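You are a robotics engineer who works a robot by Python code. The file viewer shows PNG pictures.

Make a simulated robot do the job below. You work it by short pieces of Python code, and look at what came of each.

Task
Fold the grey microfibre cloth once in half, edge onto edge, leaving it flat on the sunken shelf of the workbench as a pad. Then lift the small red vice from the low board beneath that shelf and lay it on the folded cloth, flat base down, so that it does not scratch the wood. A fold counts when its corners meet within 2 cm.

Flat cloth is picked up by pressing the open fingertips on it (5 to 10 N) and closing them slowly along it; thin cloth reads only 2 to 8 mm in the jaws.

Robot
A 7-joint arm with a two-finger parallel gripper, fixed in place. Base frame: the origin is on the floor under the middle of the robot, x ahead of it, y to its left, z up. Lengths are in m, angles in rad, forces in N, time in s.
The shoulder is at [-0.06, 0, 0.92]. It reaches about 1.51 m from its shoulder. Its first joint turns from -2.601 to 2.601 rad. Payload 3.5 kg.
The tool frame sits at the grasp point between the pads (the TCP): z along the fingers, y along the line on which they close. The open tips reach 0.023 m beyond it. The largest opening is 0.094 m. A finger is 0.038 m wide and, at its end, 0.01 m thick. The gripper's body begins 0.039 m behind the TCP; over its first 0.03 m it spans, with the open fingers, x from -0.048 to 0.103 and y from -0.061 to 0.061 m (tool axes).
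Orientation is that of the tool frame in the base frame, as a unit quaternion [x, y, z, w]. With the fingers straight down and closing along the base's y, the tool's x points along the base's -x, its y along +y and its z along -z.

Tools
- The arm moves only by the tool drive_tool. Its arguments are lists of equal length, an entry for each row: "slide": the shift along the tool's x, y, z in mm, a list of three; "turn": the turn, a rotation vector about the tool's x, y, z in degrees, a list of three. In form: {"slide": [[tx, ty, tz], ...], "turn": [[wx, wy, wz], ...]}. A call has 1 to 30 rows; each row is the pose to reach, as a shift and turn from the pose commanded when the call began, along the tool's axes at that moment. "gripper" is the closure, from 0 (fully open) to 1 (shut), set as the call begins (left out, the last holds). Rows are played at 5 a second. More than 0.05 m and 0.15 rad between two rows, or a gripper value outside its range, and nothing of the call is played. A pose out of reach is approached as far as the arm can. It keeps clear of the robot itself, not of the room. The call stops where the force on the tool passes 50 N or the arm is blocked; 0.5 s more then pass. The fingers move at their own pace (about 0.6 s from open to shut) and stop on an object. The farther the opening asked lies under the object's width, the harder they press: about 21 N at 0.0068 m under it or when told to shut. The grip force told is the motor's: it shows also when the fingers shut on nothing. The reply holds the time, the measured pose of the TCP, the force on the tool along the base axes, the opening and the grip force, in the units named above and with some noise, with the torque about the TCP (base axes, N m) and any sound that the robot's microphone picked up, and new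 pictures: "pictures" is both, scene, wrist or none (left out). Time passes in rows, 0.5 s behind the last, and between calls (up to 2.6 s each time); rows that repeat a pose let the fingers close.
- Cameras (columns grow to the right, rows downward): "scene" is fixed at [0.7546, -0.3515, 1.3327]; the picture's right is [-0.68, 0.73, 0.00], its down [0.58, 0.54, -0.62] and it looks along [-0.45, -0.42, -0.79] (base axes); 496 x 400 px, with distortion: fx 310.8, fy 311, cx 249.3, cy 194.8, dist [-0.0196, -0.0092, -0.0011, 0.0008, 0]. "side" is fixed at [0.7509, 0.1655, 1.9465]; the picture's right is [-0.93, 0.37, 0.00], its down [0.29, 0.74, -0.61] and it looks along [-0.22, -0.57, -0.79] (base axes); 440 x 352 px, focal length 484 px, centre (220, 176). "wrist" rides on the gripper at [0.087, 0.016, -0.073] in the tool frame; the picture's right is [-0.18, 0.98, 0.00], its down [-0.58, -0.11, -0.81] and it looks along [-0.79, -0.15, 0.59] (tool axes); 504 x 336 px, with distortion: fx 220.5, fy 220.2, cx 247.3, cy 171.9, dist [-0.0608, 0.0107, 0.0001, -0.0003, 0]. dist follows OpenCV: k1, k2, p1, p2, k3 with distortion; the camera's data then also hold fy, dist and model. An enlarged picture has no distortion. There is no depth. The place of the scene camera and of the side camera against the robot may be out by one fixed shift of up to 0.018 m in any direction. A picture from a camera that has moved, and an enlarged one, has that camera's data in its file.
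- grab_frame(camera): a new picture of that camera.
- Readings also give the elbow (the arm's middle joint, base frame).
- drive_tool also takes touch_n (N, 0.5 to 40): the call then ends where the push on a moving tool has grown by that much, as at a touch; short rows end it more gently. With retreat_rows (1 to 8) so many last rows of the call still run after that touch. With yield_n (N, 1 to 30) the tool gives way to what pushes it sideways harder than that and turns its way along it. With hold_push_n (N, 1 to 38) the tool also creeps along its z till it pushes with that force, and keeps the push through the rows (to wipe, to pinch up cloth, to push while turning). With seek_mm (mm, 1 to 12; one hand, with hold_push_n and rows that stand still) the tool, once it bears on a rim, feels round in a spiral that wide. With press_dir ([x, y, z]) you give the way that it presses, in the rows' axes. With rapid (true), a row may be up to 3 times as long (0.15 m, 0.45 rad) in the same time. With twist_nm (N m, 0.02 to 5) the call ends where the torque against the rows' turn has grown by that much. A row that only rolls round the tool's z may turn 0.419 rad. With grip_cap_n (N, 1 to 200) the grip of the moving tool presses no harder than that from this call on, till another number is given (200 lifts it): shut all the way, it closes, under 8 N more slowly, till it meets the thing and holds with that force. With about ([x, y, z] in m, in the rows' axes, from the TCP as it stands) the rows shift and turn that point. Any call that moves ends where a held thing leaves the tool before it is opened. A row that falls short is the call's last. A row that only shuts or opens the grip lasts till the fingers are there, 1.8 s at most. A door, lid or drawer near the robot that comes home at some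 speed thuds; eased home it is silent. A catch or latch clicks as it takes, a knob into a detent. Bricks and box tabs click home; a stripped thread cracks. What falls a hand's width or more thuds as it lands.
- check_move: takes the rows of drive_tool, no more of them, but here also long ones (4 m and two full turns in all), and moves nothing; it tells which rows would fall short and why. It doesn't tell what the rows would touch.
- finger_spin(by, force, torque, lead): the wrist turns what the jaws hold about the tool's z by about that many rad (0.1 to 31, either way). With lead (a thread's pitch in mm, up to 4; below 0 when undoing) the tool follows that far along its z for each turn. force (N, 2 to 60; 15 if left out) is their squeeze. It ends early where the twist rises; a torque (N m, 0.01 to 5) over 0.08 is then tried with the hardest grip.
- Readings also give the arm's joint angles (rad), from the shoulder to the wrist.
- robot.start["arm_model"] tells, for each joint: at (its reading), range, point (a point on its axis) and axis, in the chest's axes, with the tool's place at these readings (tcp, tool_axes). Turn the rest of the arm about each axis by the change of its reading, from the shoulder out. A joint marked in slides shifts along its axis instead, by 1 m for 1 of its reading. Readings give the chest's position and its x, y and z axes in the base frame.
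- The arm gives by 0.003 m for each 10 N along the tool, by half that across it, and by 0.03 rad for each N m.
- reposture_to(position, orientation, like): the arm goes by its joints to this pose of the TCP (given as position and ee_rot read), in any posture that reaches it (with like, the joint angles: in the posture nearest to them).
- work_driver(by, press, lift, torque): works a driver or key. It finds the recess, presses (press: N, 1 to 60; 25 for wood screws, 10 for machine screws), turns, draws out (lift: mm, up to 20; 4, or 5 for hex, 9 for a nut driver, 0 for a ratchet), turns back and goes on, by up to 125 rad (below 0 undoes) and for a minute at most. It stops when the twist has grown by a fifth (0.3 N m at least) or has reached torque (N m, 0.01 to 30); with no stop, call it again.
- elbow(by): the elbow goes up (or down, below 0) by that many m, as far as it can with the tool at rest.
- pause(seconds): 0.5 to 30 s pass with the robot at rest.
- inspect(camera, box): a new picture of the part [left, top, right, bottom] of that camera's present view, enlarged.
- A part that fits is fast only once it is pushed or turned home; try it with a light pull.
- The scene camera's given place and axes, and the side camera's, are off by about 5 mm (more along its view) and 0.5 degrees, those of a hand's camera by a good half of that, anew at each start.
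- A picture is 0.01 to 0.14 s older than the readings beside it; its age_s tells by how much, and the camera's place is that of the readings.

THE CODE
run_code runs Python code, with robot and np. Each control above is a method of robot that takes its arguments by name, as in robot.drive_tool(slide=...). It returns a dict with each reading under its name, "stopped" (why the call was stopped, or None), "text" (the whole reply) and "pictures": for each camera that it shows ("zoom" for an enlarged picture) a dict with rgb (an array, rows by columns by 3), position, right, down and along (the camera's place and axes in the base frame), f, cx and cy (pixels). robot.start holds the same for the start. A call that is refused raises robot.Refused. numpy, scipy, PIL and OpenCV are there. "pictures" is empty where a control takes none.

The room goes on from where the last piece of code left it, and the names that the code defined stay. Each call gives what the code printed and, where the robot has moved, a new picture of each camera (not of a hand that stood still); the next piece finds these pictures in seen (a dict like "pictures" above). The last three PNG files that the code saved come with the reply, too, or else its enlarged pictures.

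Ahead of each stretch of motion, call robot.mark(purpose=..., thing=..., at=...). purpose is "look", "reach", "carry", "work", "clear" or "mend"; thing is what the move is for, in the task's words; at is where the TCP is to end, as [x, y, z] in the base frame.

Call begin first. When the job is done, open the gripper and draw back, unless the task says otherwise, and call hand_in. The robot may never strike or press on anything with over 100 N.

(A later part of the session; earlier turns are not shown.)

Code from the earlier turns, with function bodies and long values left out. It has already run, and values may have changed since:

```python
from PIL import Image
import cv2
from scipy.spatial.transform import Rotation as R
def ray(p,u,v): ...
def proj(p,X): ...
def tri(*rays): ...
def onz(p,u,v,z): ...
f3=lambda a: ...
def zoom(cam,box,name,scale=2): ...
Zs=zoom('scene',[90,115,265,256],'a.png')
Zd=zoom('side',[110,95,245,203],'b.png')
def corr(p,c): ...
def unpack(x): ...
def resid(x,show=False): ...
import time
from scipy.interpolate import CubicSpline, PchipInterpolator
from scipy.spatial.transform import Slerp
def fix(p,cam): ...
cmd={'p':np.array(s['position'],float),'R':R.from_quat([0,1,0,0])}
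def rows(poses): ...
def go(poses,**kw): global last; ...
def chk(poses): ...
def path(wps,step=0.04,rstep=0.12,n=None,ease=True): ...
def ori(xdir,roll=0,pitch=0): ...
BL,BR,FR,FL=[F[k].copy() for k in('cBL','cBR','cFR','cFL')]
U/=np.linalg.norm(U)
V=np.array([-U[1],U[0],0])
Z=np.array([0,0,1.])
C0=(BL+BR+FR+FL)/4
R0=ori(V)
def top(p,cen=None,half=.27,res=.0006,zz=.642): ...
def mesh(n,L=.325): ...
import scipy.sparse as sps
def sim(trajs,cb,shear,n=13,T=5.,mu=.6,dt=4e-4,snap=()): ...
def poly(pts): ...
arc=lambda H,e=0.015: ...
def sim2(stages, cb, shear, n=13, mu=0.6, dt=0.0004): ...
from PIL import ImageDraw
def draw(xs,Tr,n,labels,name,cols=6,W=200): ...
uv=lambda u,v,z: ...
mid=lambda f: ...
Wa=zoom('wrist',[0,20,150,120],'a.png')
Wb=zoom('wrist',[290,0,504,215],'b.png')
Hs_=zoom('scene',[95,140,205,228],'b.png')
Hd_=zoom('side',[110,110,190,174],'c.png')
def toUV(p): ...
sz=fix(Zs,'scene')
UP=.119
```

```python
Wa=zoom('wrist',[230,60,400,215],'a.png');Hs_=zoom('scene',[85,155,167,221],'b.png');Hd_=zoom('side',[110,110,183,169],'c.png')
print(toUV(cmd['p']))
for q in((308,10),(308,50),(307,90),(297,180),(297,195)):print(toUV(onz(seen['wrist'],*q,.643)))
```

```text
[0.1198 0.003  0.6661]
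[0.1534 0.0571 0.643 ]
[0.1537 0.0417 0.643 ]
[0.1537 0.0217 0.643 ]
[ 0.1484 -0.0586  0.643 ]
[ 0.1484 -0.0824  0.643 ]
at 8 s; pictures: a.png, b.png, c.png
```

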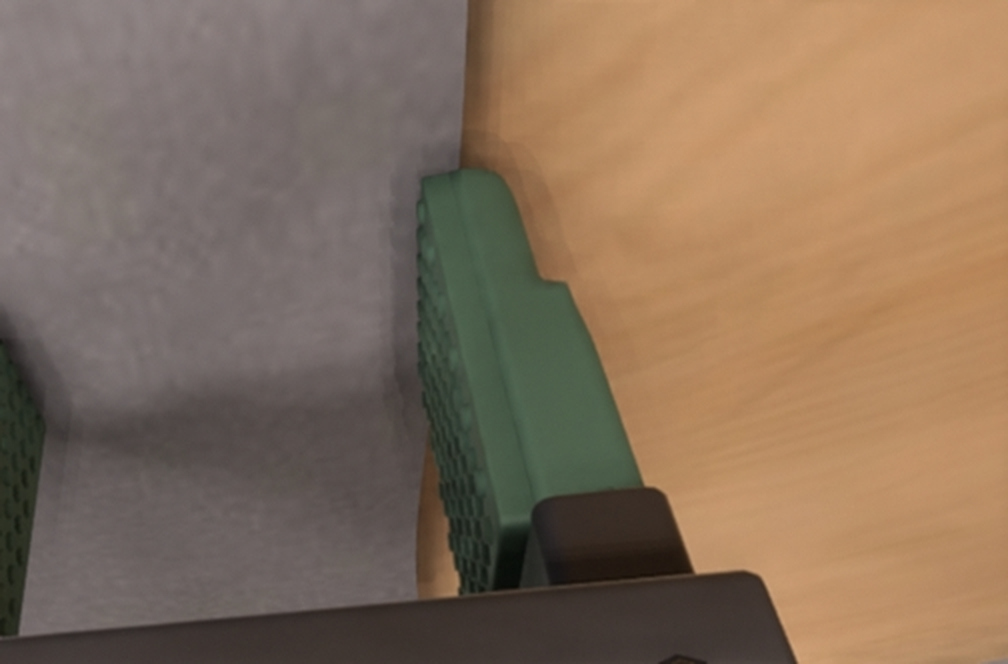

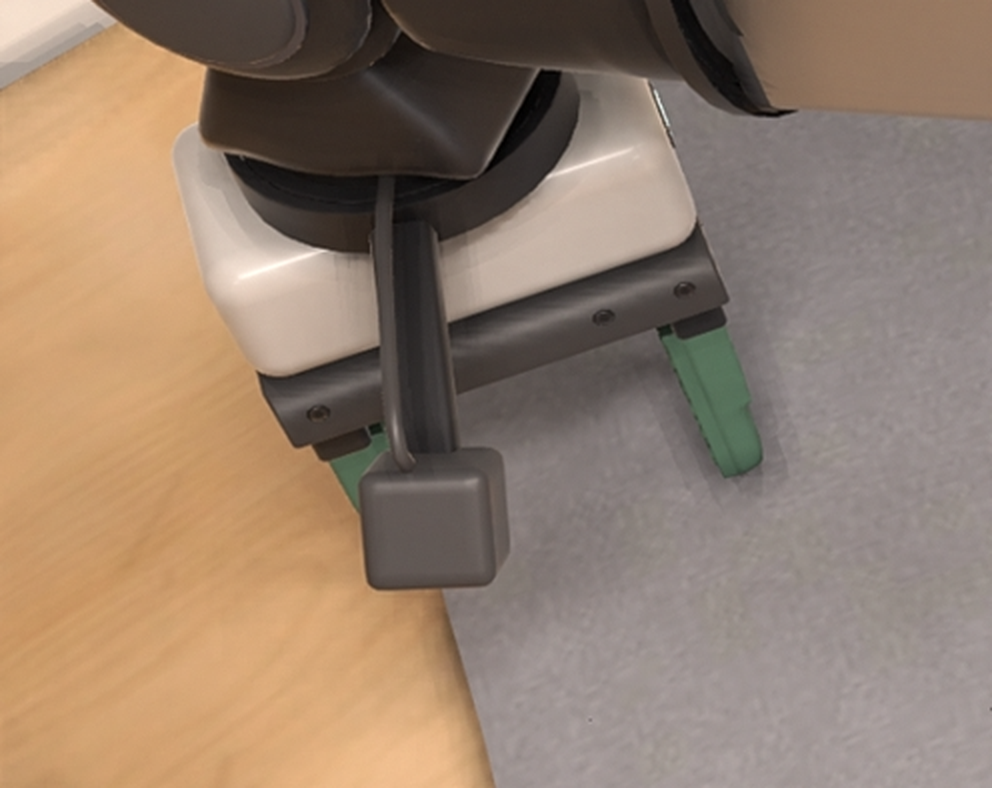

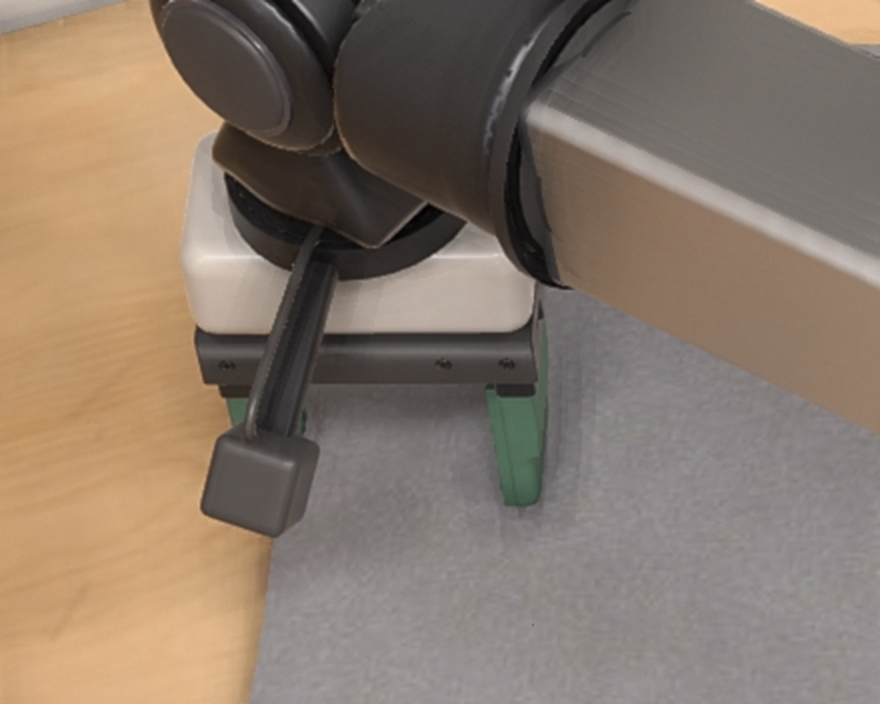

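```python
robot.mark(purpose='work',thing='grey microfibre cloth',at=list(map(float,cmd['p'])))
r=go([(cmd['p'],cmd['R'])]*3,hold_push_n=7)
r=go([(cmd['p'],cmd['R'])]*7,hold_push_n=7,gripper=1.0,grip_cap_n=15)
Wa=zoom('wrist',[120,20,400,215],'a.png');Hs_=zoom('scene',[85,135,230,252],'b.png');Hd_=zoom('side',[110,95,245,203],'c.png')
```

```text
t: 8.9
position: [0.5844, -0.9568, 0.6663]
ee_rot: [0.825, 0.565, 0.001, 0.0]
contact_force: [-1.1, 0.5, 7.1]
mean force: [-0.83, 0.03, 4.14]
torque: [0.01, 0.06, 0.02]
gripper_width: 0.0599
gripper_force: 0.0
joint angles: [0.977, 1.501, 0.304, 0.312, -0.002, -1.501, 0.963]
elbow: [0.5282, -0.8721, 0.8457]
joints allow a turn about the tool's z of: [1.92, -3.84]
chest position: [-0.0596, -0.0017, 0.9184]
chest axes: [[1.0, 0.0, 0.0004], [0.0, 1.0, 0.0011], [-0.0004, -0.0011, 1.0]]
t: 12.3
position: [0.5845, -0.9567, 0.6662]
ee_rot: [0.825, 0.565, 0.0, -0.001]
contact_force: [-2.2, 0.2, 7.1]
mean force: [-1.28, -0.1, 7.1]
torque: [-0.03, 0.03, 0.02]
gripper_width: 0.0095
gripper_force: 13.6
joint angles: [0.977, 1.501, 0.304, 0.312, -0.002, -1.503, 0.963]
elbow: [0.5282, -0.8721, 0.8457]
joints allow a turn about the tool's z of: [1.92, -3.84]
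chest position: [-0.0596, -0.0017, 0.9184]
chest axes: [[1.0, 0.0, 0.0005], [0.0, 1.0, 0.0011], [-0.0005, -0.0011, 1.0]]
at 12 s; pictures: scene, wrist, side, a.png, b.png, c.png
```

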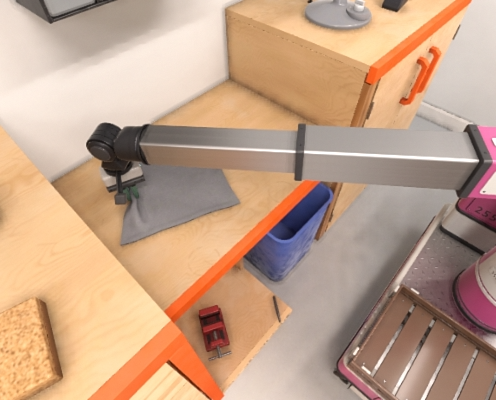

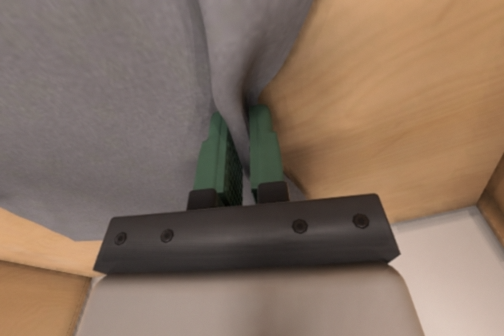

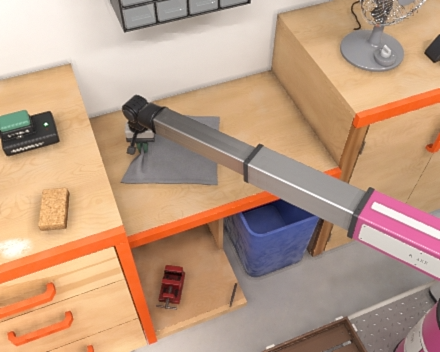

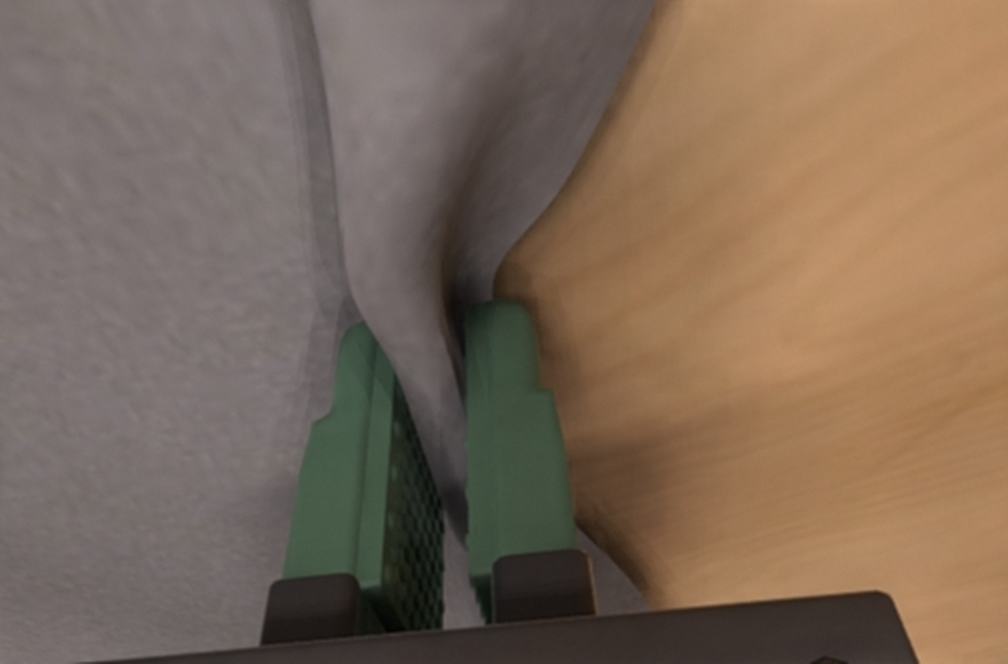

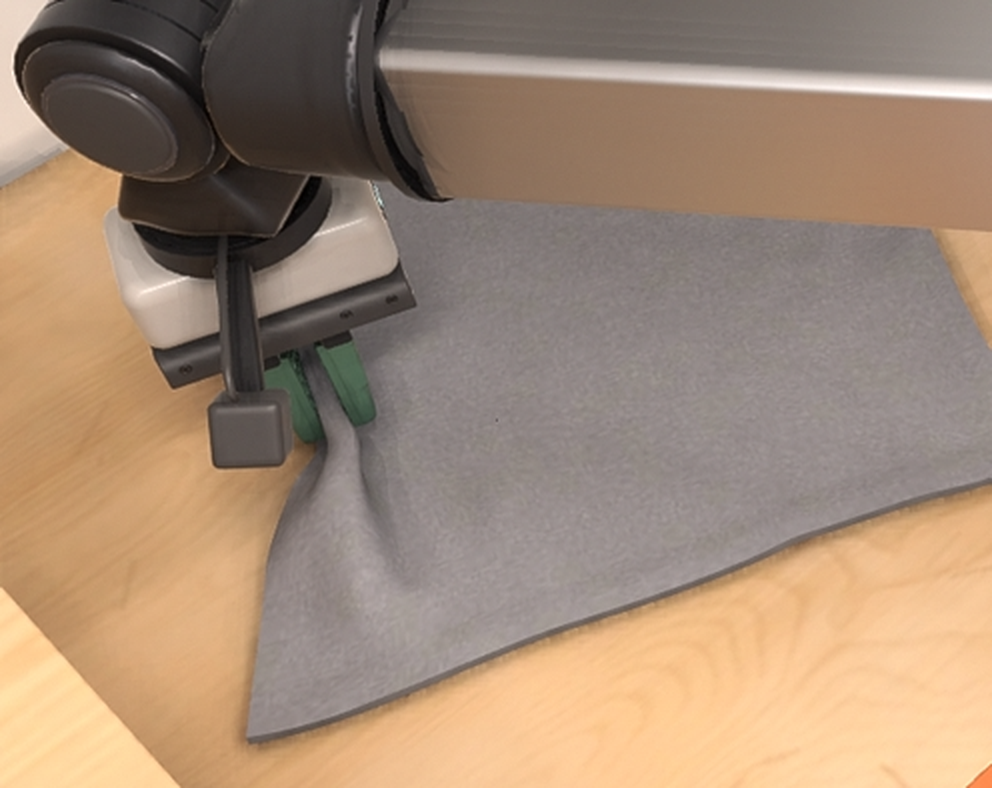

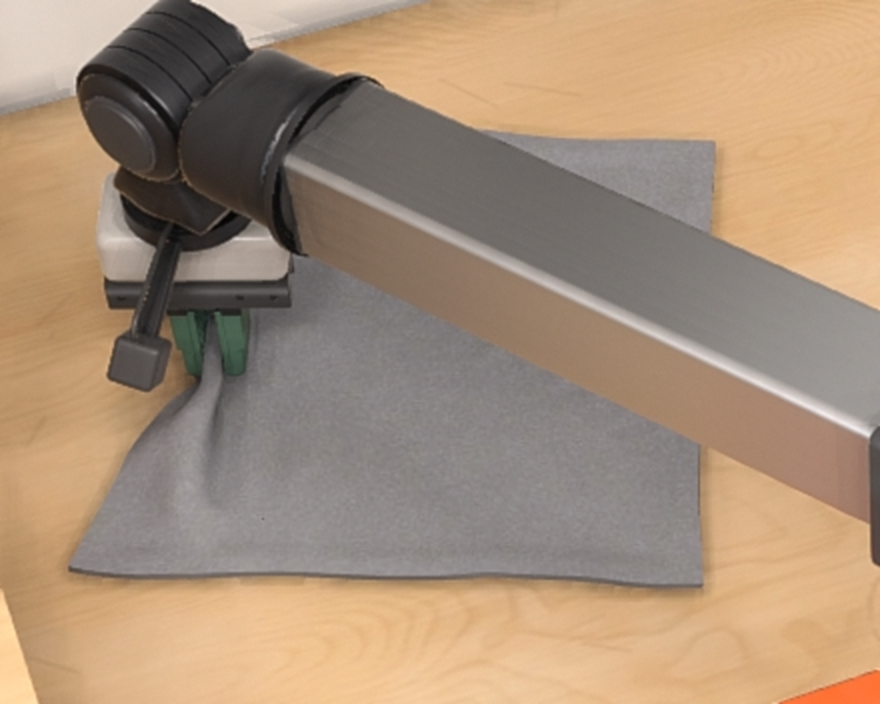

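```python
ZS=.643
def tip(u,h,roll,v=0.001):
    Rr=ori(V,roll);return (uv(u,v,ZS+h)-Rr.apply([0,0,.023]),Rr)
robot.mark(purpose='work',thing='grey microfibre cloth',at=list(map(float,tip(-.085,.01,-45)[0])))
r=go(path([tip(.11,.03,-3),tip(.08,.075,-15)],step=.013))
def look():
    global Zs_,Zd_,Zw_
    Zs_=fix(zoom('scene',[85,115,265,260],'a.png'),'scene');Zd_=fix(zoom('side',[110,95,245,203],'b.png'),'side')
look()
```

```text
t: 14.6
position: [0.5423, -0.9388, 0.7376]
ee_rot: [0.818, 0.559, 0.074, 0.108]
contact_force: [-1.6, -0.3, 0.2]
torque: [-0.01, 0.0, -0.01]
gripper_width: 0.0091
gripper_force: 13.8
joint angles: [1.025, 1.557, 0.265, 0.274, 0.162, -1.347, 0.897]
elbow: [0.4473, -0.8367, 0.9069]
joints allow a turn about the tool's z of: [2.094, -3.84]
chest position: [-0.0595, -0.002, 0.9184]
chest axes: [[1.0, 0.0, 0.0004], [0.0, 1.0, 0.0014], [-0.0004, -0.0014, 1.0]]
at 15 s; pictures: scene, wrist, side, a.png, b.png
```

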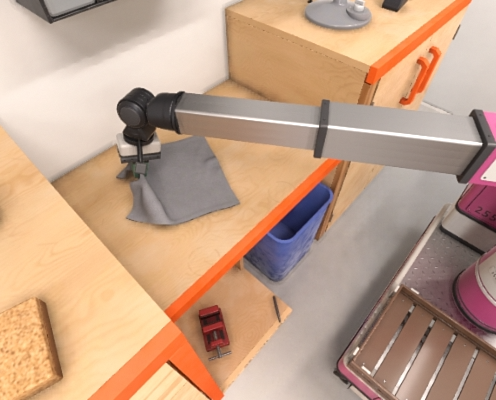

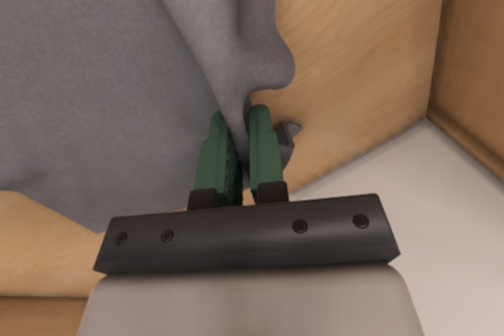

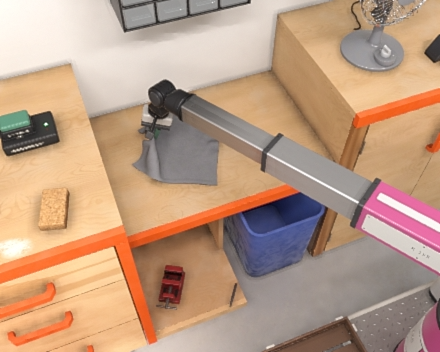

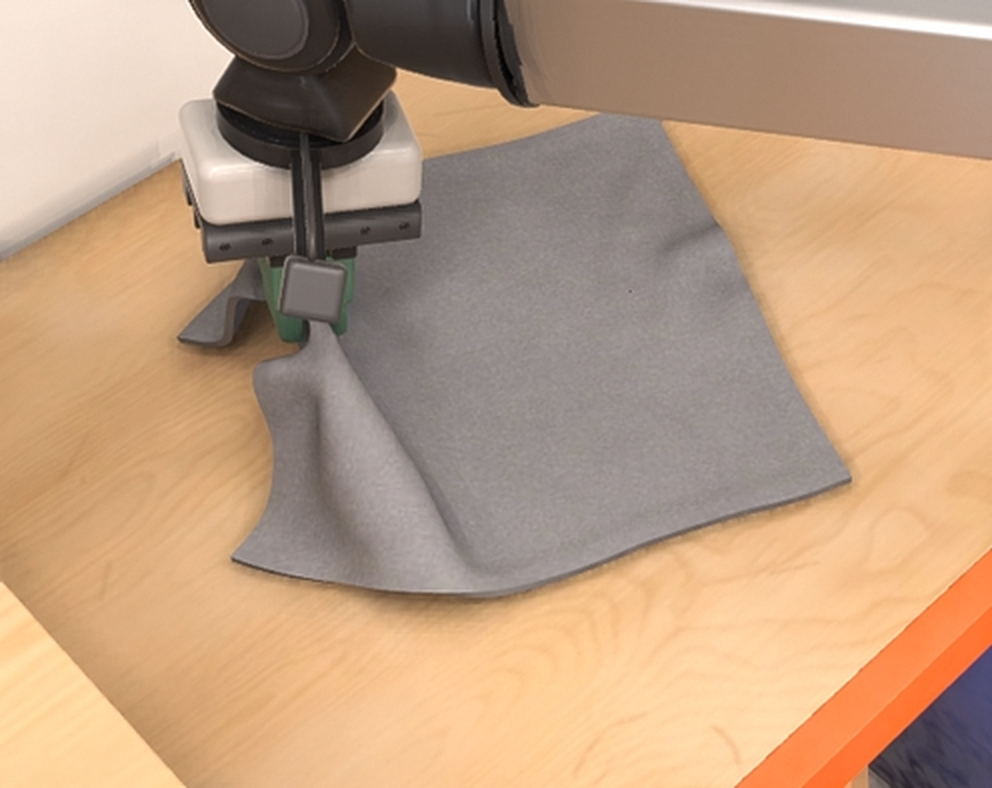

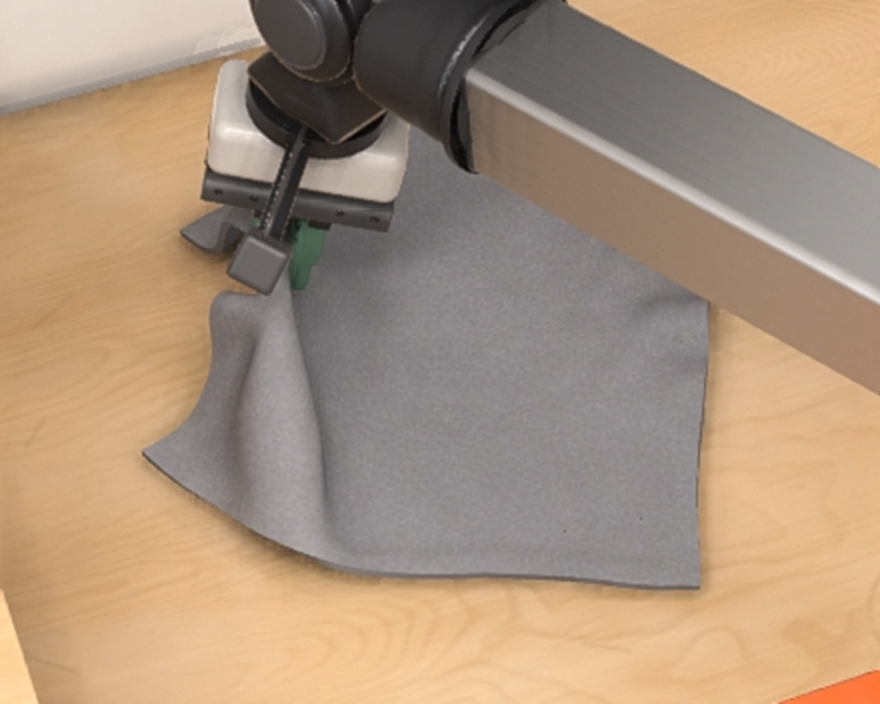

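```python
hs=fix(Hs_,'scene');hd=fix(Hd_,'side')
print('pinch FL',toUV(onz(hs,247,738,.643)),toUV(onz(hd,69,569,.643)),'FR',toUV(onz(hd,703,583,.643)),'BR',toUV(onz(hd,716,141,.643)))
print('lift FL',toUV(onz(Zs_,232,558,.643)),toUV(onz(Zd_,142,453,.643)),'BL',toUV(onz(Zs_,178,339,.643)),toUV(onz(Zd_,179,233,.643)),toUV(onz(seen['wrist'],302,126,.643)),'FR',toUV(onz(Zs_,851,479,.643)))
L1s,L1d,L1w=Zs_,Zd_,seen['wrist'];P1s,P1d=hs,hd
Wa=zoom('wrist',[120,0,400,215],'a.png')
Image.fromarray(top(Zs_)).save('b.png')
import os,shutil
print(os.cpu_count(),[ (t,shutil.which(t)) for t in('gcc','cc','g++','clang')])
import importlib.util
print([(m_,importlib.util.find_spec(m_) is not None) for m_ in('numba','matplotlib')])
```

```text
pinch FL [0.1859 0.1486 0.643 ] [0.185  0.1491 0.643 ] FR [-0.1398  0.1594  0.643 ] BR [-0.1483 -0.1548  0.643 ]
lift FL [0.1559 0.0732 0.643 ] [0.1557 0.073  0.643 ] BL [ 0.1522 -0.0838  0.643 ] [ 0.1515 -0.0845  0.643 ] [ 0.1447 -0.0823  0.643 ] FR [-0.1379  0.1617  0.643 ]
2 [('gcc', None), ('cc', None), ('g++', None), ('clang', None)]
[('numba', False), ('matplotlib', False)]
at 15 s; pictures: a.png, b.png
```

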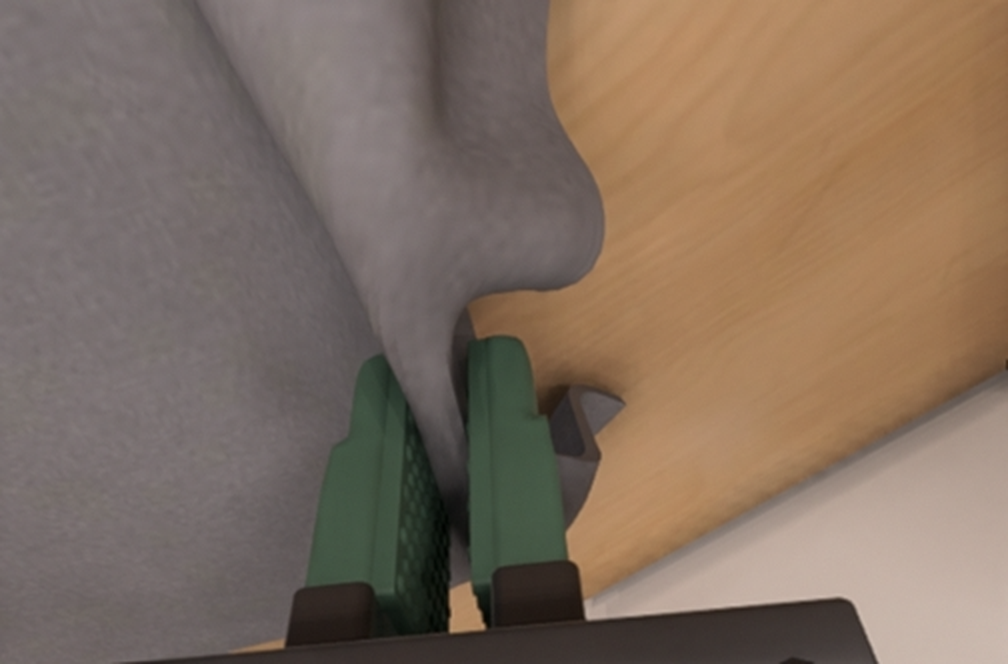

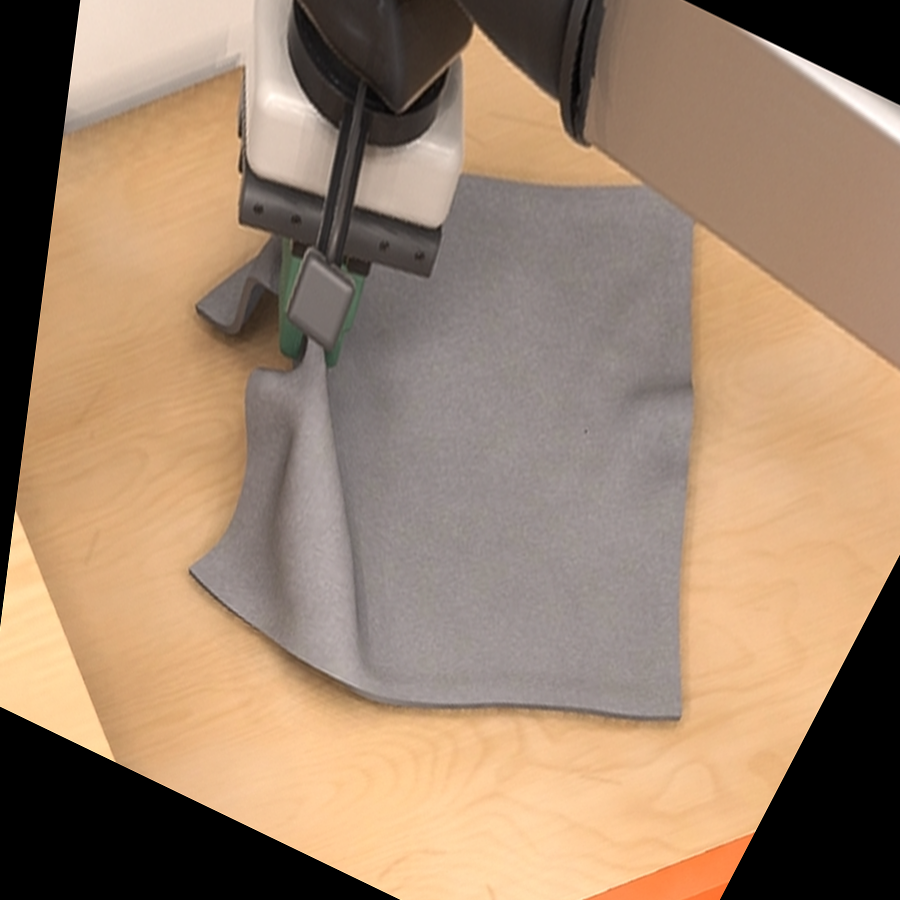

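```python
from scipy.spatial import cKDTree
import copy
class Cl:
    def __init__(s,n=15,c=.018,shear=.002,mu=.6,muc=.6,dt=6e-4,th=.004,damp=5):
        s.n=n;s.X,s.T,E,dg,Q=mesh(n);s.N=N=n*n;s.h=.325/(n-1);s.m=.3*s.h**2;s.dt=dt;s.mu=mu;s.muc=muc;s.th=th;s.damp=damp
        s.D=sps.csr_matrix((np.r_[np.ones(len(E)),-np.ones(len(E))],(np.r_[np.arange(len(E)),np.arange(len(E))],np.r_[E[:,1],E[:,0]])),shape=(len(E),N));s.DT=s.D.T.tocsr()
        s.L0=np.linalg.norm(s.D@s.X,axis=1);s.k=np.where(dg,shear,1.)*s.m/dt**2*.3;s.Q=sps.csr_matrix(Q*2.94*c**3)
        s.x=s.X.copy();s.v=np.zeros_like(s.x);s.W=None;s.C=None;s.it=0
        s.near=np.linalg.norm(s.X[:,None,None]-s.X[s.T][None],axis=3).min(2)<.1*s.h
    def wts(s,P):
        W=np.zeros((len(P),s.N))
        for k,p in enumerate(P):
            a=np.clip((np.array(p[:2])+.1625)/s.h,0,s.n-1-1e-6);i,j=a.astype(int);f,g=a-[i,j]
            for di,dj,w in((0,0,(1-f)*(1-g)),(1,0,f*(1-g)),(0,1,(1-f)*g),(1,1,f*g)):W[k,(i+di)*s.n+j+dj]=w
        return W
    def detect(s):
        x=s.x
        if s.it%30==0:
            d=cKDTree(x).sparse_distance_matrix(cKDTree(x[s.T].mean(1)),s.h*.95,output_type='ndarray');ok=~s.near[d['i'],d['j']];s.pi=d['i'][ok];s.pt=s.T[d['j'][ok]]
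        s.C=None
        if len(s.pi)==0:return
        a=x[s.pt[:,0]];e1=x[s.pt[:,1]]-a;e2=x[s.pt[:,2]]-a;r=x[s.pi]-a
        dot=lambda a,b:np.einsum('ij,ij->i',a,b)
        A,B,C=dot(e1,e1),dot(e1,e2),dot(e2,e2);p,q=dot(r,e1),dot(r,e2);de=A*C-B*B+1e-16
        b1=np.maximum((C*p-B*q)/de,0);b2=np.maximum((A*q-B*p)/de,0);t=np.maximum(b1+b2,1);b1/=t;b2/=t
        r=r-b1[:,None]*e1-b2[:,None]*e2;d=np.sqrt(dot(r,r))+1e-9;ok=d<s.th*1.4
        if not ok.any():return
        k=ok.sum();s.cn=r[ok]/d[ok,None]
        s.C=sps.csr_matrix((np.stack([np.ones(k),b1[ok]+b2[ok]-1,-b1[ok],-b2[ok]],1).ravel(),np.c_[s.pi[ok],s.pt[ok]].ravel(),np.arange(k+1)*4),shape=(k,s.N));s.CT=s.C.T
        ab=abs(s.C);s.cw=1/np.maximum(ab@(ab.T@np.ones(k)),1)
    def step(s,G=None):
        dt=s.dt;x=s.x;v=s.v
        if s.it%3==0:s.detect()
        s.it+=1
        d=s.D@x;l=np.sqrt(np.einsum('ij,ij->i',d,d));f=-(s.DT@(d*(s.k*(l-s.L0)/l)[:,None]))-s.Q@x
        v+=dt*f/s.m;v[:,2]-=9.81*dt;v*=1-dt*s.damp
        if G is not None: v+=s.Wi@((G-s.W@x)*.2/dt-(s.W@v)*.5)
        if s.C is not None:
            g=np.einsum('ij,ij->i',s.C@x,s.cn)-s.th;vr=s.C@v;vn=np.einsum('ij,ij->i',vr,s.cn)
            j=np.maximum(-np.where(g<0,g*.15,g)/dt-vn,0)*s.cw*.9;vt=vr-vn[:,None]*s.cn;sp=np.sqrt(np.einsum('ij,ij->i',vt,vt))+1e-12
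            v+=s.CT@(j[:,None]*s.cn-vt*(np.minimum(s.muc*j,sp*s.cw*.9)/sp)[:,None])
        pen=np.maximum(-(x[:,2]/dt+v[:,2]),0);v[:,2]+=pen
        sp=np.hypot(v[:,0],v[:,1])+1e-12;v[:,:2]*=np.maximum(1-s.mu*pen/sp,0)[:,None]
        x+=dt*v
    def rest(s,T):
        for _ in range(int(T/s.dt)):s.step()
    def pinch(s,mp,md,w):
        # material centre mp, material closing direction md, opening w
        md=np.array(md,float);md/=np.linalg.norm(md);mr=np.array([-md[1],md[0]])
        P=[];Lc=[]
        for a in(-.017,.017):
            for b in(-1,0,1):
                q=np.array(mp)+a*mr+b*w/2*md
                if np.abs(q).max()<=.1645:P.append(q);Lc.append((a,b))
        s.W=s.wts(P);s.Wi=s.W.T@np.linalg.inv(s.W@s.W.T+.08*np.eye(len(P)));G0=s.W@s.x
        cen=(s.wts([mp])@s.x)[0];cen[2]=0;dd=(s.wts([np.array(mp)+md*.012])-s.wts([np.array(mp)-md*.012]))@s.x;dd=dd[0];dd[2]=0;dd/=np.linalg.norm(dd);dr=np.array([-dd[1],dd[0],0])
        ns=int(.6/s.dt)
        for it in range(ns):
            hw=w/2+(0.005-w/2)*(it+1)/ns
            G=np.array([cen+a*dr+b*hw*dd+(b==0)*np.sqrt(max(w*w/4-hw*hw,0))*.85*Z for a,b in Lc]);s.step(G)
        s.loc=G-cen;s.p=cen;s.R=R.identity();s.dd=dd
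    def move(s,wps,T,hold=.2):
        Pp=np.array([s.p]+[w[0] for w in wps],float);Rs=R.concatenate([s.R]+[w[1] for w in wps]);t=np.r_[0,np.cumsum(np.linalg.norm(np.diff(Pp,axis=0),axis=1)+1e-4)];ns=int(T/s.dt)
        tt=np.linspace(0,t[-1],ns);pp=PchipInterpolator(t,Pp)(tt);M=Slerp(t,Rs)(tt).as_matrix();G=pp[:,None]+np.einsum('tij,kj->tki',M,s.loc)
        for g in G:s.step(g)
        for _ in range(int(hold/s.dt)):s.step(G[-1])
        s.p=Pp[-1];s.R=Rs[-1]
    def cor(s):
        n=s.n;return dict(BR=s.x[0],FR=s.x[n-1],BL=s.x[(n-1)*n],FL=s.x[-1])
def rend(cl,cam=None,W=330):
    x=cl.x;n=cl.n;k=3
    g=cv2.resize(x.reshape(n,n,3),None,fx=1,fy=1);a=np.linspace(0,n-1,(n-1)*k+1)
    from scipy.interpolate import RectBivariateSpline as RB
    g=np.stack([RB(np.arange(n),np.arange(n),g[...,i],kx=1,ky=1)(a,a) for i in range(3)],-1);m=len(a)
    if cam is None: q=np.stack([-g[...,0],g[...,1]],-1)*W/.46+W/2;dep=-g[...,2];H=W;eye=np.array([0,0,9.])
    else:
        Xw=C0+g[...,:1]*U+g[...,1:2]*V+g[...,2:]*Z;sc=W/cam['rgb'].shape[1];q=proj(cam,Xw.reshape(-1,3)).reshape(m,m,2)*sc;dep=(Xw-cam['position'])@cam['along'];H=int(cam['rgb'].shape[0]*sc);eye=toUV(cam['position'])-[0,0,.643]
    im=Image.new('RGB',(W,H),(235,205,160));dr=ImageDraw.Draw(im)
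    nn=np.cross(g[1:,1:]-g[:-1,:-1],g[:-1,1:]-g[1:,:-1]);nn/=np.linalg.norm(nn,axis=2,keepdims=True)+1e-12;dp=(dep[1:,1:]+dep[:-1,:-1])
    for ix in np.argsort(-dp.ravel()):
        i,j=divmod(ix,m-1);up=nn[i,j]@(eye-g[i,j])>0;sh_=.45+.55*abs(nn[i,j]@np.array([.3,.3,.9]));col=np.array([170,170,200] if up else [210,150,150])*sh_
        Pq=[tuple(q[i,j]),tuple(q[i+1,j]),tuple(q[i+1,j+1]),tuple(q[i,j+1])];dr.polygon(Pq,fill=tuple(col.astype(int)))
        for cnd,(e,f) in((j==0,(0,1)),(i==m-2,(1,2)),(j==m-2,(2,3)),(i==0,(3,0))):
            if cnd:dr.line([Pq[e],Pq[f]],fill=(0,0,0) if e!=1 else (0,110,0),width=2)
    return im
def sheet(ims,name,cols=4,labels=None):
    w,h=ims[0].size;o=Image.new('RGB',(w*cols,h*((len(ims)+cols-1)//cols)),'white')
    for i,m in enumerate(ims):
        m=m.copy()
        if labels:ImageDraw.Draw(m).text((3,3),str(labels[i]),fill='black')
        o.paste(m,(i%cols*w,i//cols*h))
    o.save(name)
rV=lambda d:R.from_rotvec([0,np.radians(d),0])
def upto(**kw):
    c=Cl(**kw);c.pinch((.125,.003),(1,0),.062);c.move([(c.p+[-.003,0,0],R.identity())],.1);a={k:v.copy() for k,v in c.cor().items()}
    c.move([((.11,0,.03),rV(-3)),((.08,0,.075),rV(-15))],1.4,.5);return c,a
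ims=[];lb=[];t0=time.time()
for c_ in(.008,.012,.018):
    for sh_ in(.00003,.0003,.003,.03):
        c,a=upto(c=c_,shear=sh_);b=c.cor();print(c_,sh_,a['FL'][:2],a['FR'][:2],'|',b['FL'],b['BL'],b['FR'][:2]);ims.append(rend(c,L1s));lb.append((c_,sh_))
print(time.time()-t0);sheet(ims,'a.png',4,lb)
```

```text
0.008 3e-05 [0.1546 0.1564] [-0.1622  0.1576] | [0.1345 0.0997 0.    ] [ 0.1358 -0.1055  0.    ] [-0.1622  0.1576]
0.008 0.0003 [0.1553 0.1552] [-0.1622  0.1577] | [0.1404 0.0961 0.    ] [ 0.1423 -0.1019  0.    ] [-0.1622  0.1577]
0.008 0.003 [0.1601 0.1469] [-0.1621  0.1583] | [0.1397 0.083  0.    ] [ 0.142  -0.0889  0.    ] [-0.1615  0.1591]
0.008 0.03 [0.1774 0.1457] [-0.1469  0.1613] | [0.1378 0.0743 0.    ] [ 0.1369 -0.07    0.    ] [-0.143   0.1616]
0.012 3e-05 [0.1552 0.1563] [-0.1622  0.1577] | [0.1359 0.095  0.    ] [ 0.1366 -0.0987  0.    ] [-0.1622  0.1577]
0.012 0.0003 [0.156  0.1551] [-0.1623  0.1574] | [0.1397 0.095  0.    ] [ 0.1405 -0.0983  0.    ] [-0.1623  0.1576]
0.012 0.003 [0.16  0.147] [-0.162   0.1582] | [0.1379 0.0839 0.    ] [ 0.138  -0.0881  0.    ] [-0.1617  0.1591]
0.012 0.03 [0.1786 0.1394] [-0.1444  0.1626] | [0.1373 0.0658 0.    ] [ 0.137  -0.0702  0.    ] [-0.1414  0.1632]
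0.018 3e-05 [0.1564 0.1551] [-0.1623  0.1571] | [0.1386 0.0954 0.    ] [ 0.1383 -0.0984  0.    ] [-0.1624  0.1574]
0.018 0.0003 [0.1568 0.154 ] [-0.1624  0.1572] | [0.1408 0.0956 0.    ] [ 0.1415 -0.0992  0.    ] [-0.1624  0.1576]
0.018 0.003 [0.16   0.1471] [-0.1621  0.1581] | [0.1432 0.0918 0.    ] [ 0.1438 -0.0967  0.    ] [-0.1615  0.1591]
0.018 0.03 [0.1764 0.1515] [-0.148   0.1623] | [0.1363 0.068  0.    ] [ 0.137  -0.0736  0.    ] [-0.144   0.1632]
31.393078565597534
at 15 s; pictures: a.png
```

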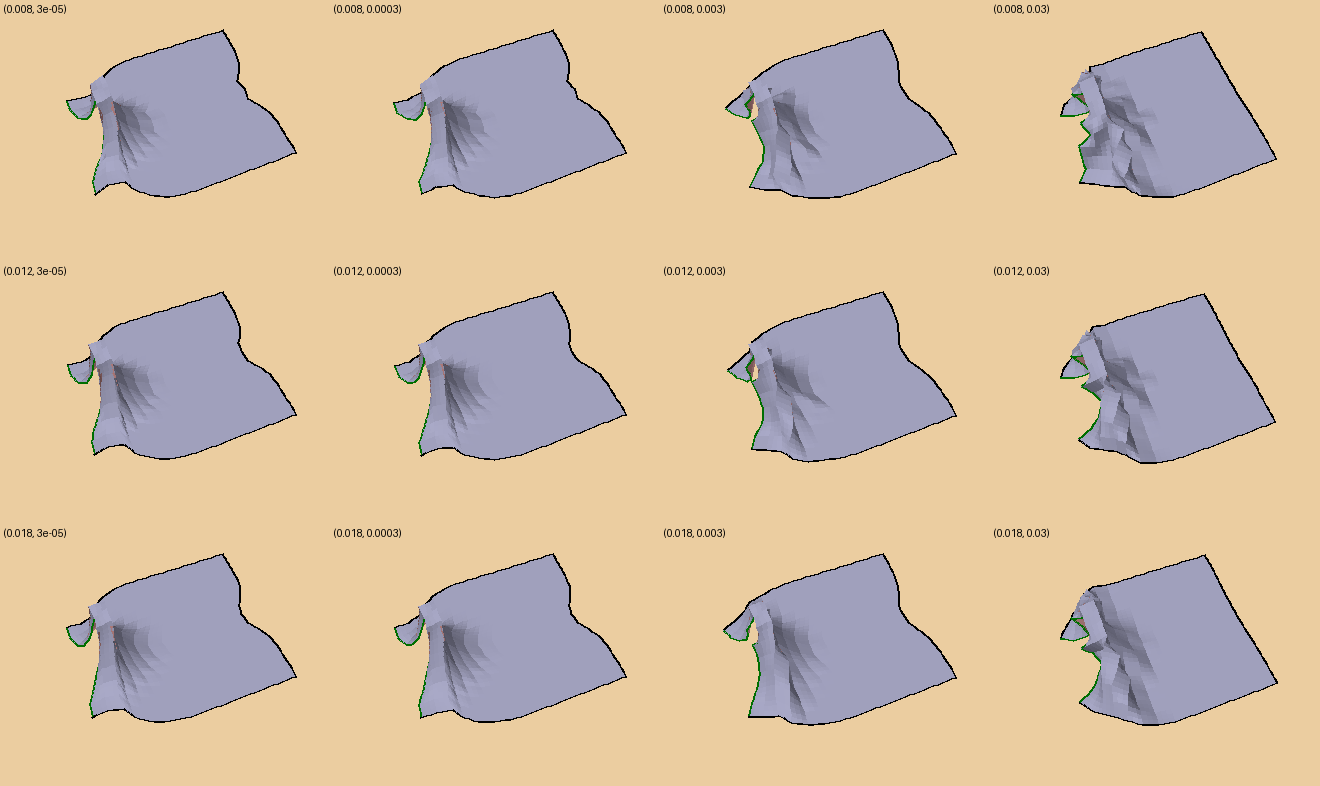

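```python
ims=[];lb=[];t0=time.time()
for n_ in(9,11,13):
  for sh_ in(.05,.5):
    for c_ in(.014,.02,.027,.035):
        c,a=upto(n=n_,c=c_,shear=sh_);b=c.cor();print(n_,c_,sh_,a['FL'][:2],a['FR'][:2],'|',b['FL'],b['BL'],b['FR'][:2]);ims.append(rend(c,L1s,W=300));lb.append((n_,c_,sh_))
print(time.time()-t0);sheet(ims,'a.png',4,lb)
```

```text
9 0.014 0.05 [0.1711 0.1521] [-0.1394  0.1641] | [0.0962 0.1159 0.0231] [ 0.093  -0.1146  0.0156] [-0.1321  0.1651]
9 0.02 0.05 [0.1708 0.1526] [-0.1393  0.1641] | [0.0989 0.1219 0.0257] [ 0.0958 -0.1161  0.0169] [-0.1322  0.1651]
9 0.027 0.05 [0.1708 0.1531] [-0.1394  0.1641] | [0.0801 0.1568 0.0584] [ 0.0978 -0.119   0.0193] [-0.1325  0.1651]
9 0.035 0.05 [0.1718 0.1535] [-0.1395  0.1641] | [0.0808 0.157  0.0577] [ 0.0848 -0.1611  0.0551] [-0.1327  0.165 ]
9 0.014 0.5 [0.1665 0.1525] [-0.1371  0.1643] | [0.0835 0.1581 0.062 ] [ 0.0839 -0.1625  0.059 ] [-0.1312  0.1648]
9 0.02 0.5 [0.1662 0.1527] [-0.1371  0.1643] | [0.0837 0.1582 0.062 ] [ 0.0855 -0.1628  0.0591] [-0.1312  0.1648]
9 0.027 0.5 [0.1661 0.1529] [-0.1371  0.1643] | [0.0838 0.1583 0.062 ] [ 0.0884 -0.1631  0.0598] [-0.1313  0.1648]
9 0.035 0.5 [0.1675 0.1524] [-0.1371  0.1643] | [0.086  0.1584 0.0627] [ 0.0904 -0.1633  0.0608] [-0.1313  0.1649]
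11 0.014 0.05 [0.1763 0.1515] [-0.1401  0.1626] | [0.1148 0.1405 0.0448] [ 0.0976 -0.0842  0.0158] [-0.1393  0.1628]
11 0.02 0.05 [0.177  0.1514] [-0.1401  0.1626] | [0.1074 0.114  0.0277] [ 0.1397 -0.0729  0.    ] [-0.1398  0.1627]
11 0.027 0.05 [0.1786 0.1511] [-0.1402  0.1626] | [0.1532 0.0694 0.0239] [ 0.1331 -0.0963  0.0181] [-0.139   0.1629]
11 0.035 0.05 [0.1837 0.1478] [-0.1404  0.1627] | [0.1537 0.115  0.0413] [ 0.1462 -0.0862  0.0038] [-0.14    0.1629]
11 0.014 0.5 [0.1718 0.1527] [-0.1378  0.1622] | [0.1076 0.1497 0.0613] [ 0.1052 -0.1579  0.0624] [-0.1363  0.1624]
11 0.02 0.5 [0.1724 0.1527] [-0.1378  0.1623] | [0.111  0.1499 0.0625] [ 0.1089 -0.1579  0.064 ] [-0.1366  0.1624]
11 0.027 0.5 [0.174 0.153] [-0.1378  0.1623] | [0.1224 0.1484 0.067 ] [ 0.1278 -0.1004  0.0309] [-0.1369  0.1624]
11 0.035 0.5 [0.1762 0.152 ] [-0.138   0.1624] | [0.1487 0.1311 0.0622] [ 0.1457 -0.1439  0.0688] [-0.1407  0.1627]
13 0.014 0.05 [0.1721 0.1508] [-0.1452  0.1619] | [0.1455 0.0602 0.0093] [ 0.1173 -0.0835  0.    ] [-0.1211  0.1643]
13 0.02 0.05 [0.1728 0.1513] [-0.1453  0.1619] | [0.1352 0.0423 0.    ] [ 0.113  -0.0914 -0.    ] [-0.1243  0.1639]
13 0.027 0.05 [0.1791 0.1458] [-0.1447  0.1623] | [0.1375 0.0488 0.    ] [ 0.1295 -0.0475 -0.    ] [-0.1247  0.1632]
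13 0.035 0.05 [0.1787 0.1487] [-0.1451  0.1624] | [0.1569 0.1164 0.0391] [ 0.1582 -0.117   0.0385] [-0.1252  0.1635]
13 0.014 0.5 [0.172  0.1183] [-0.1387  0.1621] | [0.0114 0.0845 0.0186] [ 0.017  -0.0722  0.0079] [-0.1341  0.1625]
13 0.02 0.5 [0.177 0.13 ] [-0.1398  0.1618] | [-0.0161  0.0474  0.0159] [ 0.0119 -0.093   0.0064] [-0.1347  0.162 ]
13 0.027 0.5 [0.1802 0.1415] [-0.1402  0.162 ] | [0.0063 0.0908 0.01  ] [ 0.003  -0.0972  0.0094] [-0.135   0.1623]
13 0.035 0.5 [0.181  0.1445] [-0.1404  0.1621] | [0.1295 0.1433 0.0577] [ 0.1467 -0.1364  0.0559] [-0.1278  0.1609]
54.31513571739197
at 15 s; pictures: a.png
```

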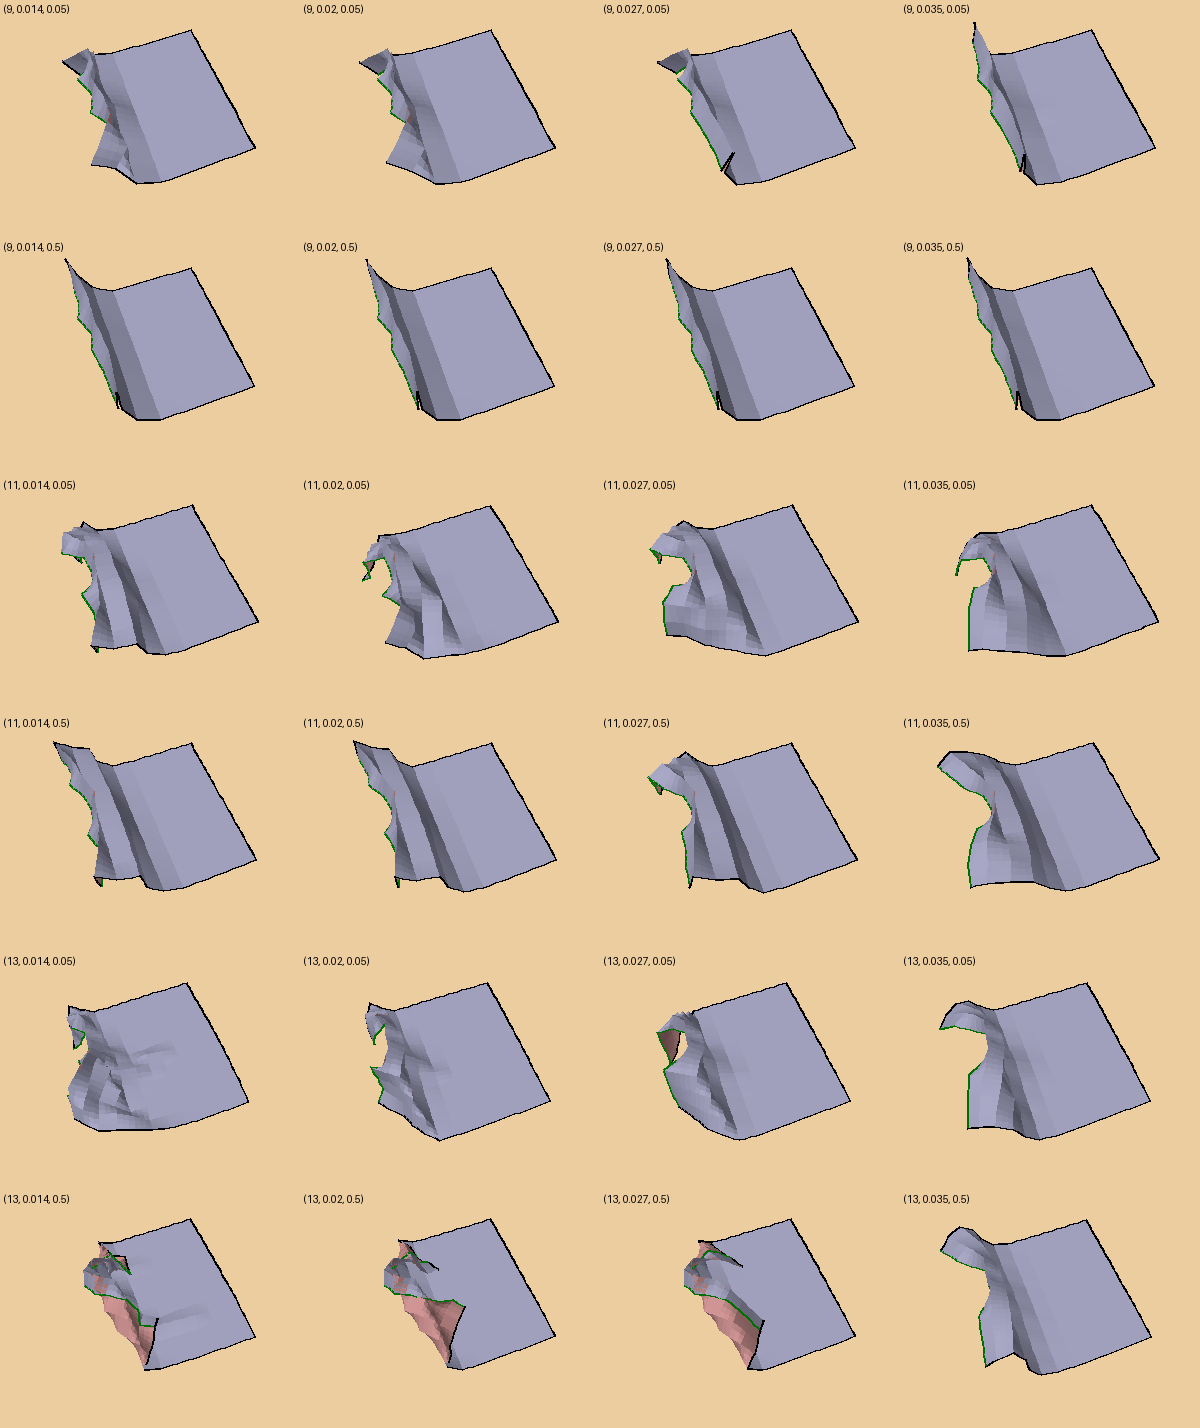

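```python
ims=[];lb=[];t0=time.time();ENS=[]
for kw in(dict(n=15,c=.02,shear=.03),dict(n=17,c=.025,shear=.04),dict(n=15,c=.026,shear=.02,mu=.8,muc=.8)):
    c,a=upto(**kw);ENS.append(c);b=c.cor();print(kw,a['FL'][:2],a['FR'][:2],'|',b['FL'],b['BL'],b['FR'][:2]);ims.append(rend(c,L1s,W=330).resize((330,330)));lb.append(kw)
    d=copy.deepcopy(c);d.move([((.02,0,.095),rV(-30)),((-.04,0,.07),rV(-45)),((-.085,0,.012),rV(-45))],2);ims.append(rend(d));lb.append('go on');d.rest(.7);ims.append(rend(d));lb.append('released')
    d=copy.deepcopy(c);d.move([((.12,0,.03),rV(0)),((.13,0,.002),rV(0))],1);d.rest(.7);ims.append(rend(d));lb.append('put back')
print(time.time()-t0);sheet(ims,'a.png',4,lb)
```

```text
{'n': 15, 'c': 0.02, 'shear': 0.03} [0.1763 0.1516] [-0.1482  0.1622] | [0.1362 0.0706 0.    ] [ 0.1383 -0.0766  0.    ] [-0.1446  0.1631]
{'n': 17, 'c': 0.025, 'shear': 0.04} [0.1746 0.1539] [-0.1505  0.1614] | [0.151  0.0786 0.    ] [ 0.1489 -0.0906  0.    ] [-0.1464  0.1625]
{'n': 15, 'c': 0.026, 'shear': 0.02, 'mu': 0.8, 'muc': 0.8} [0.1658 0.1472] [-0.1584  0.1602] | [0.145  0.0931 0.    ] [ 0.1441 -0.0978  0.    ] [-0.1541  0.162 ]
26.43068766593933
at 15 s; pictures: a.png
```

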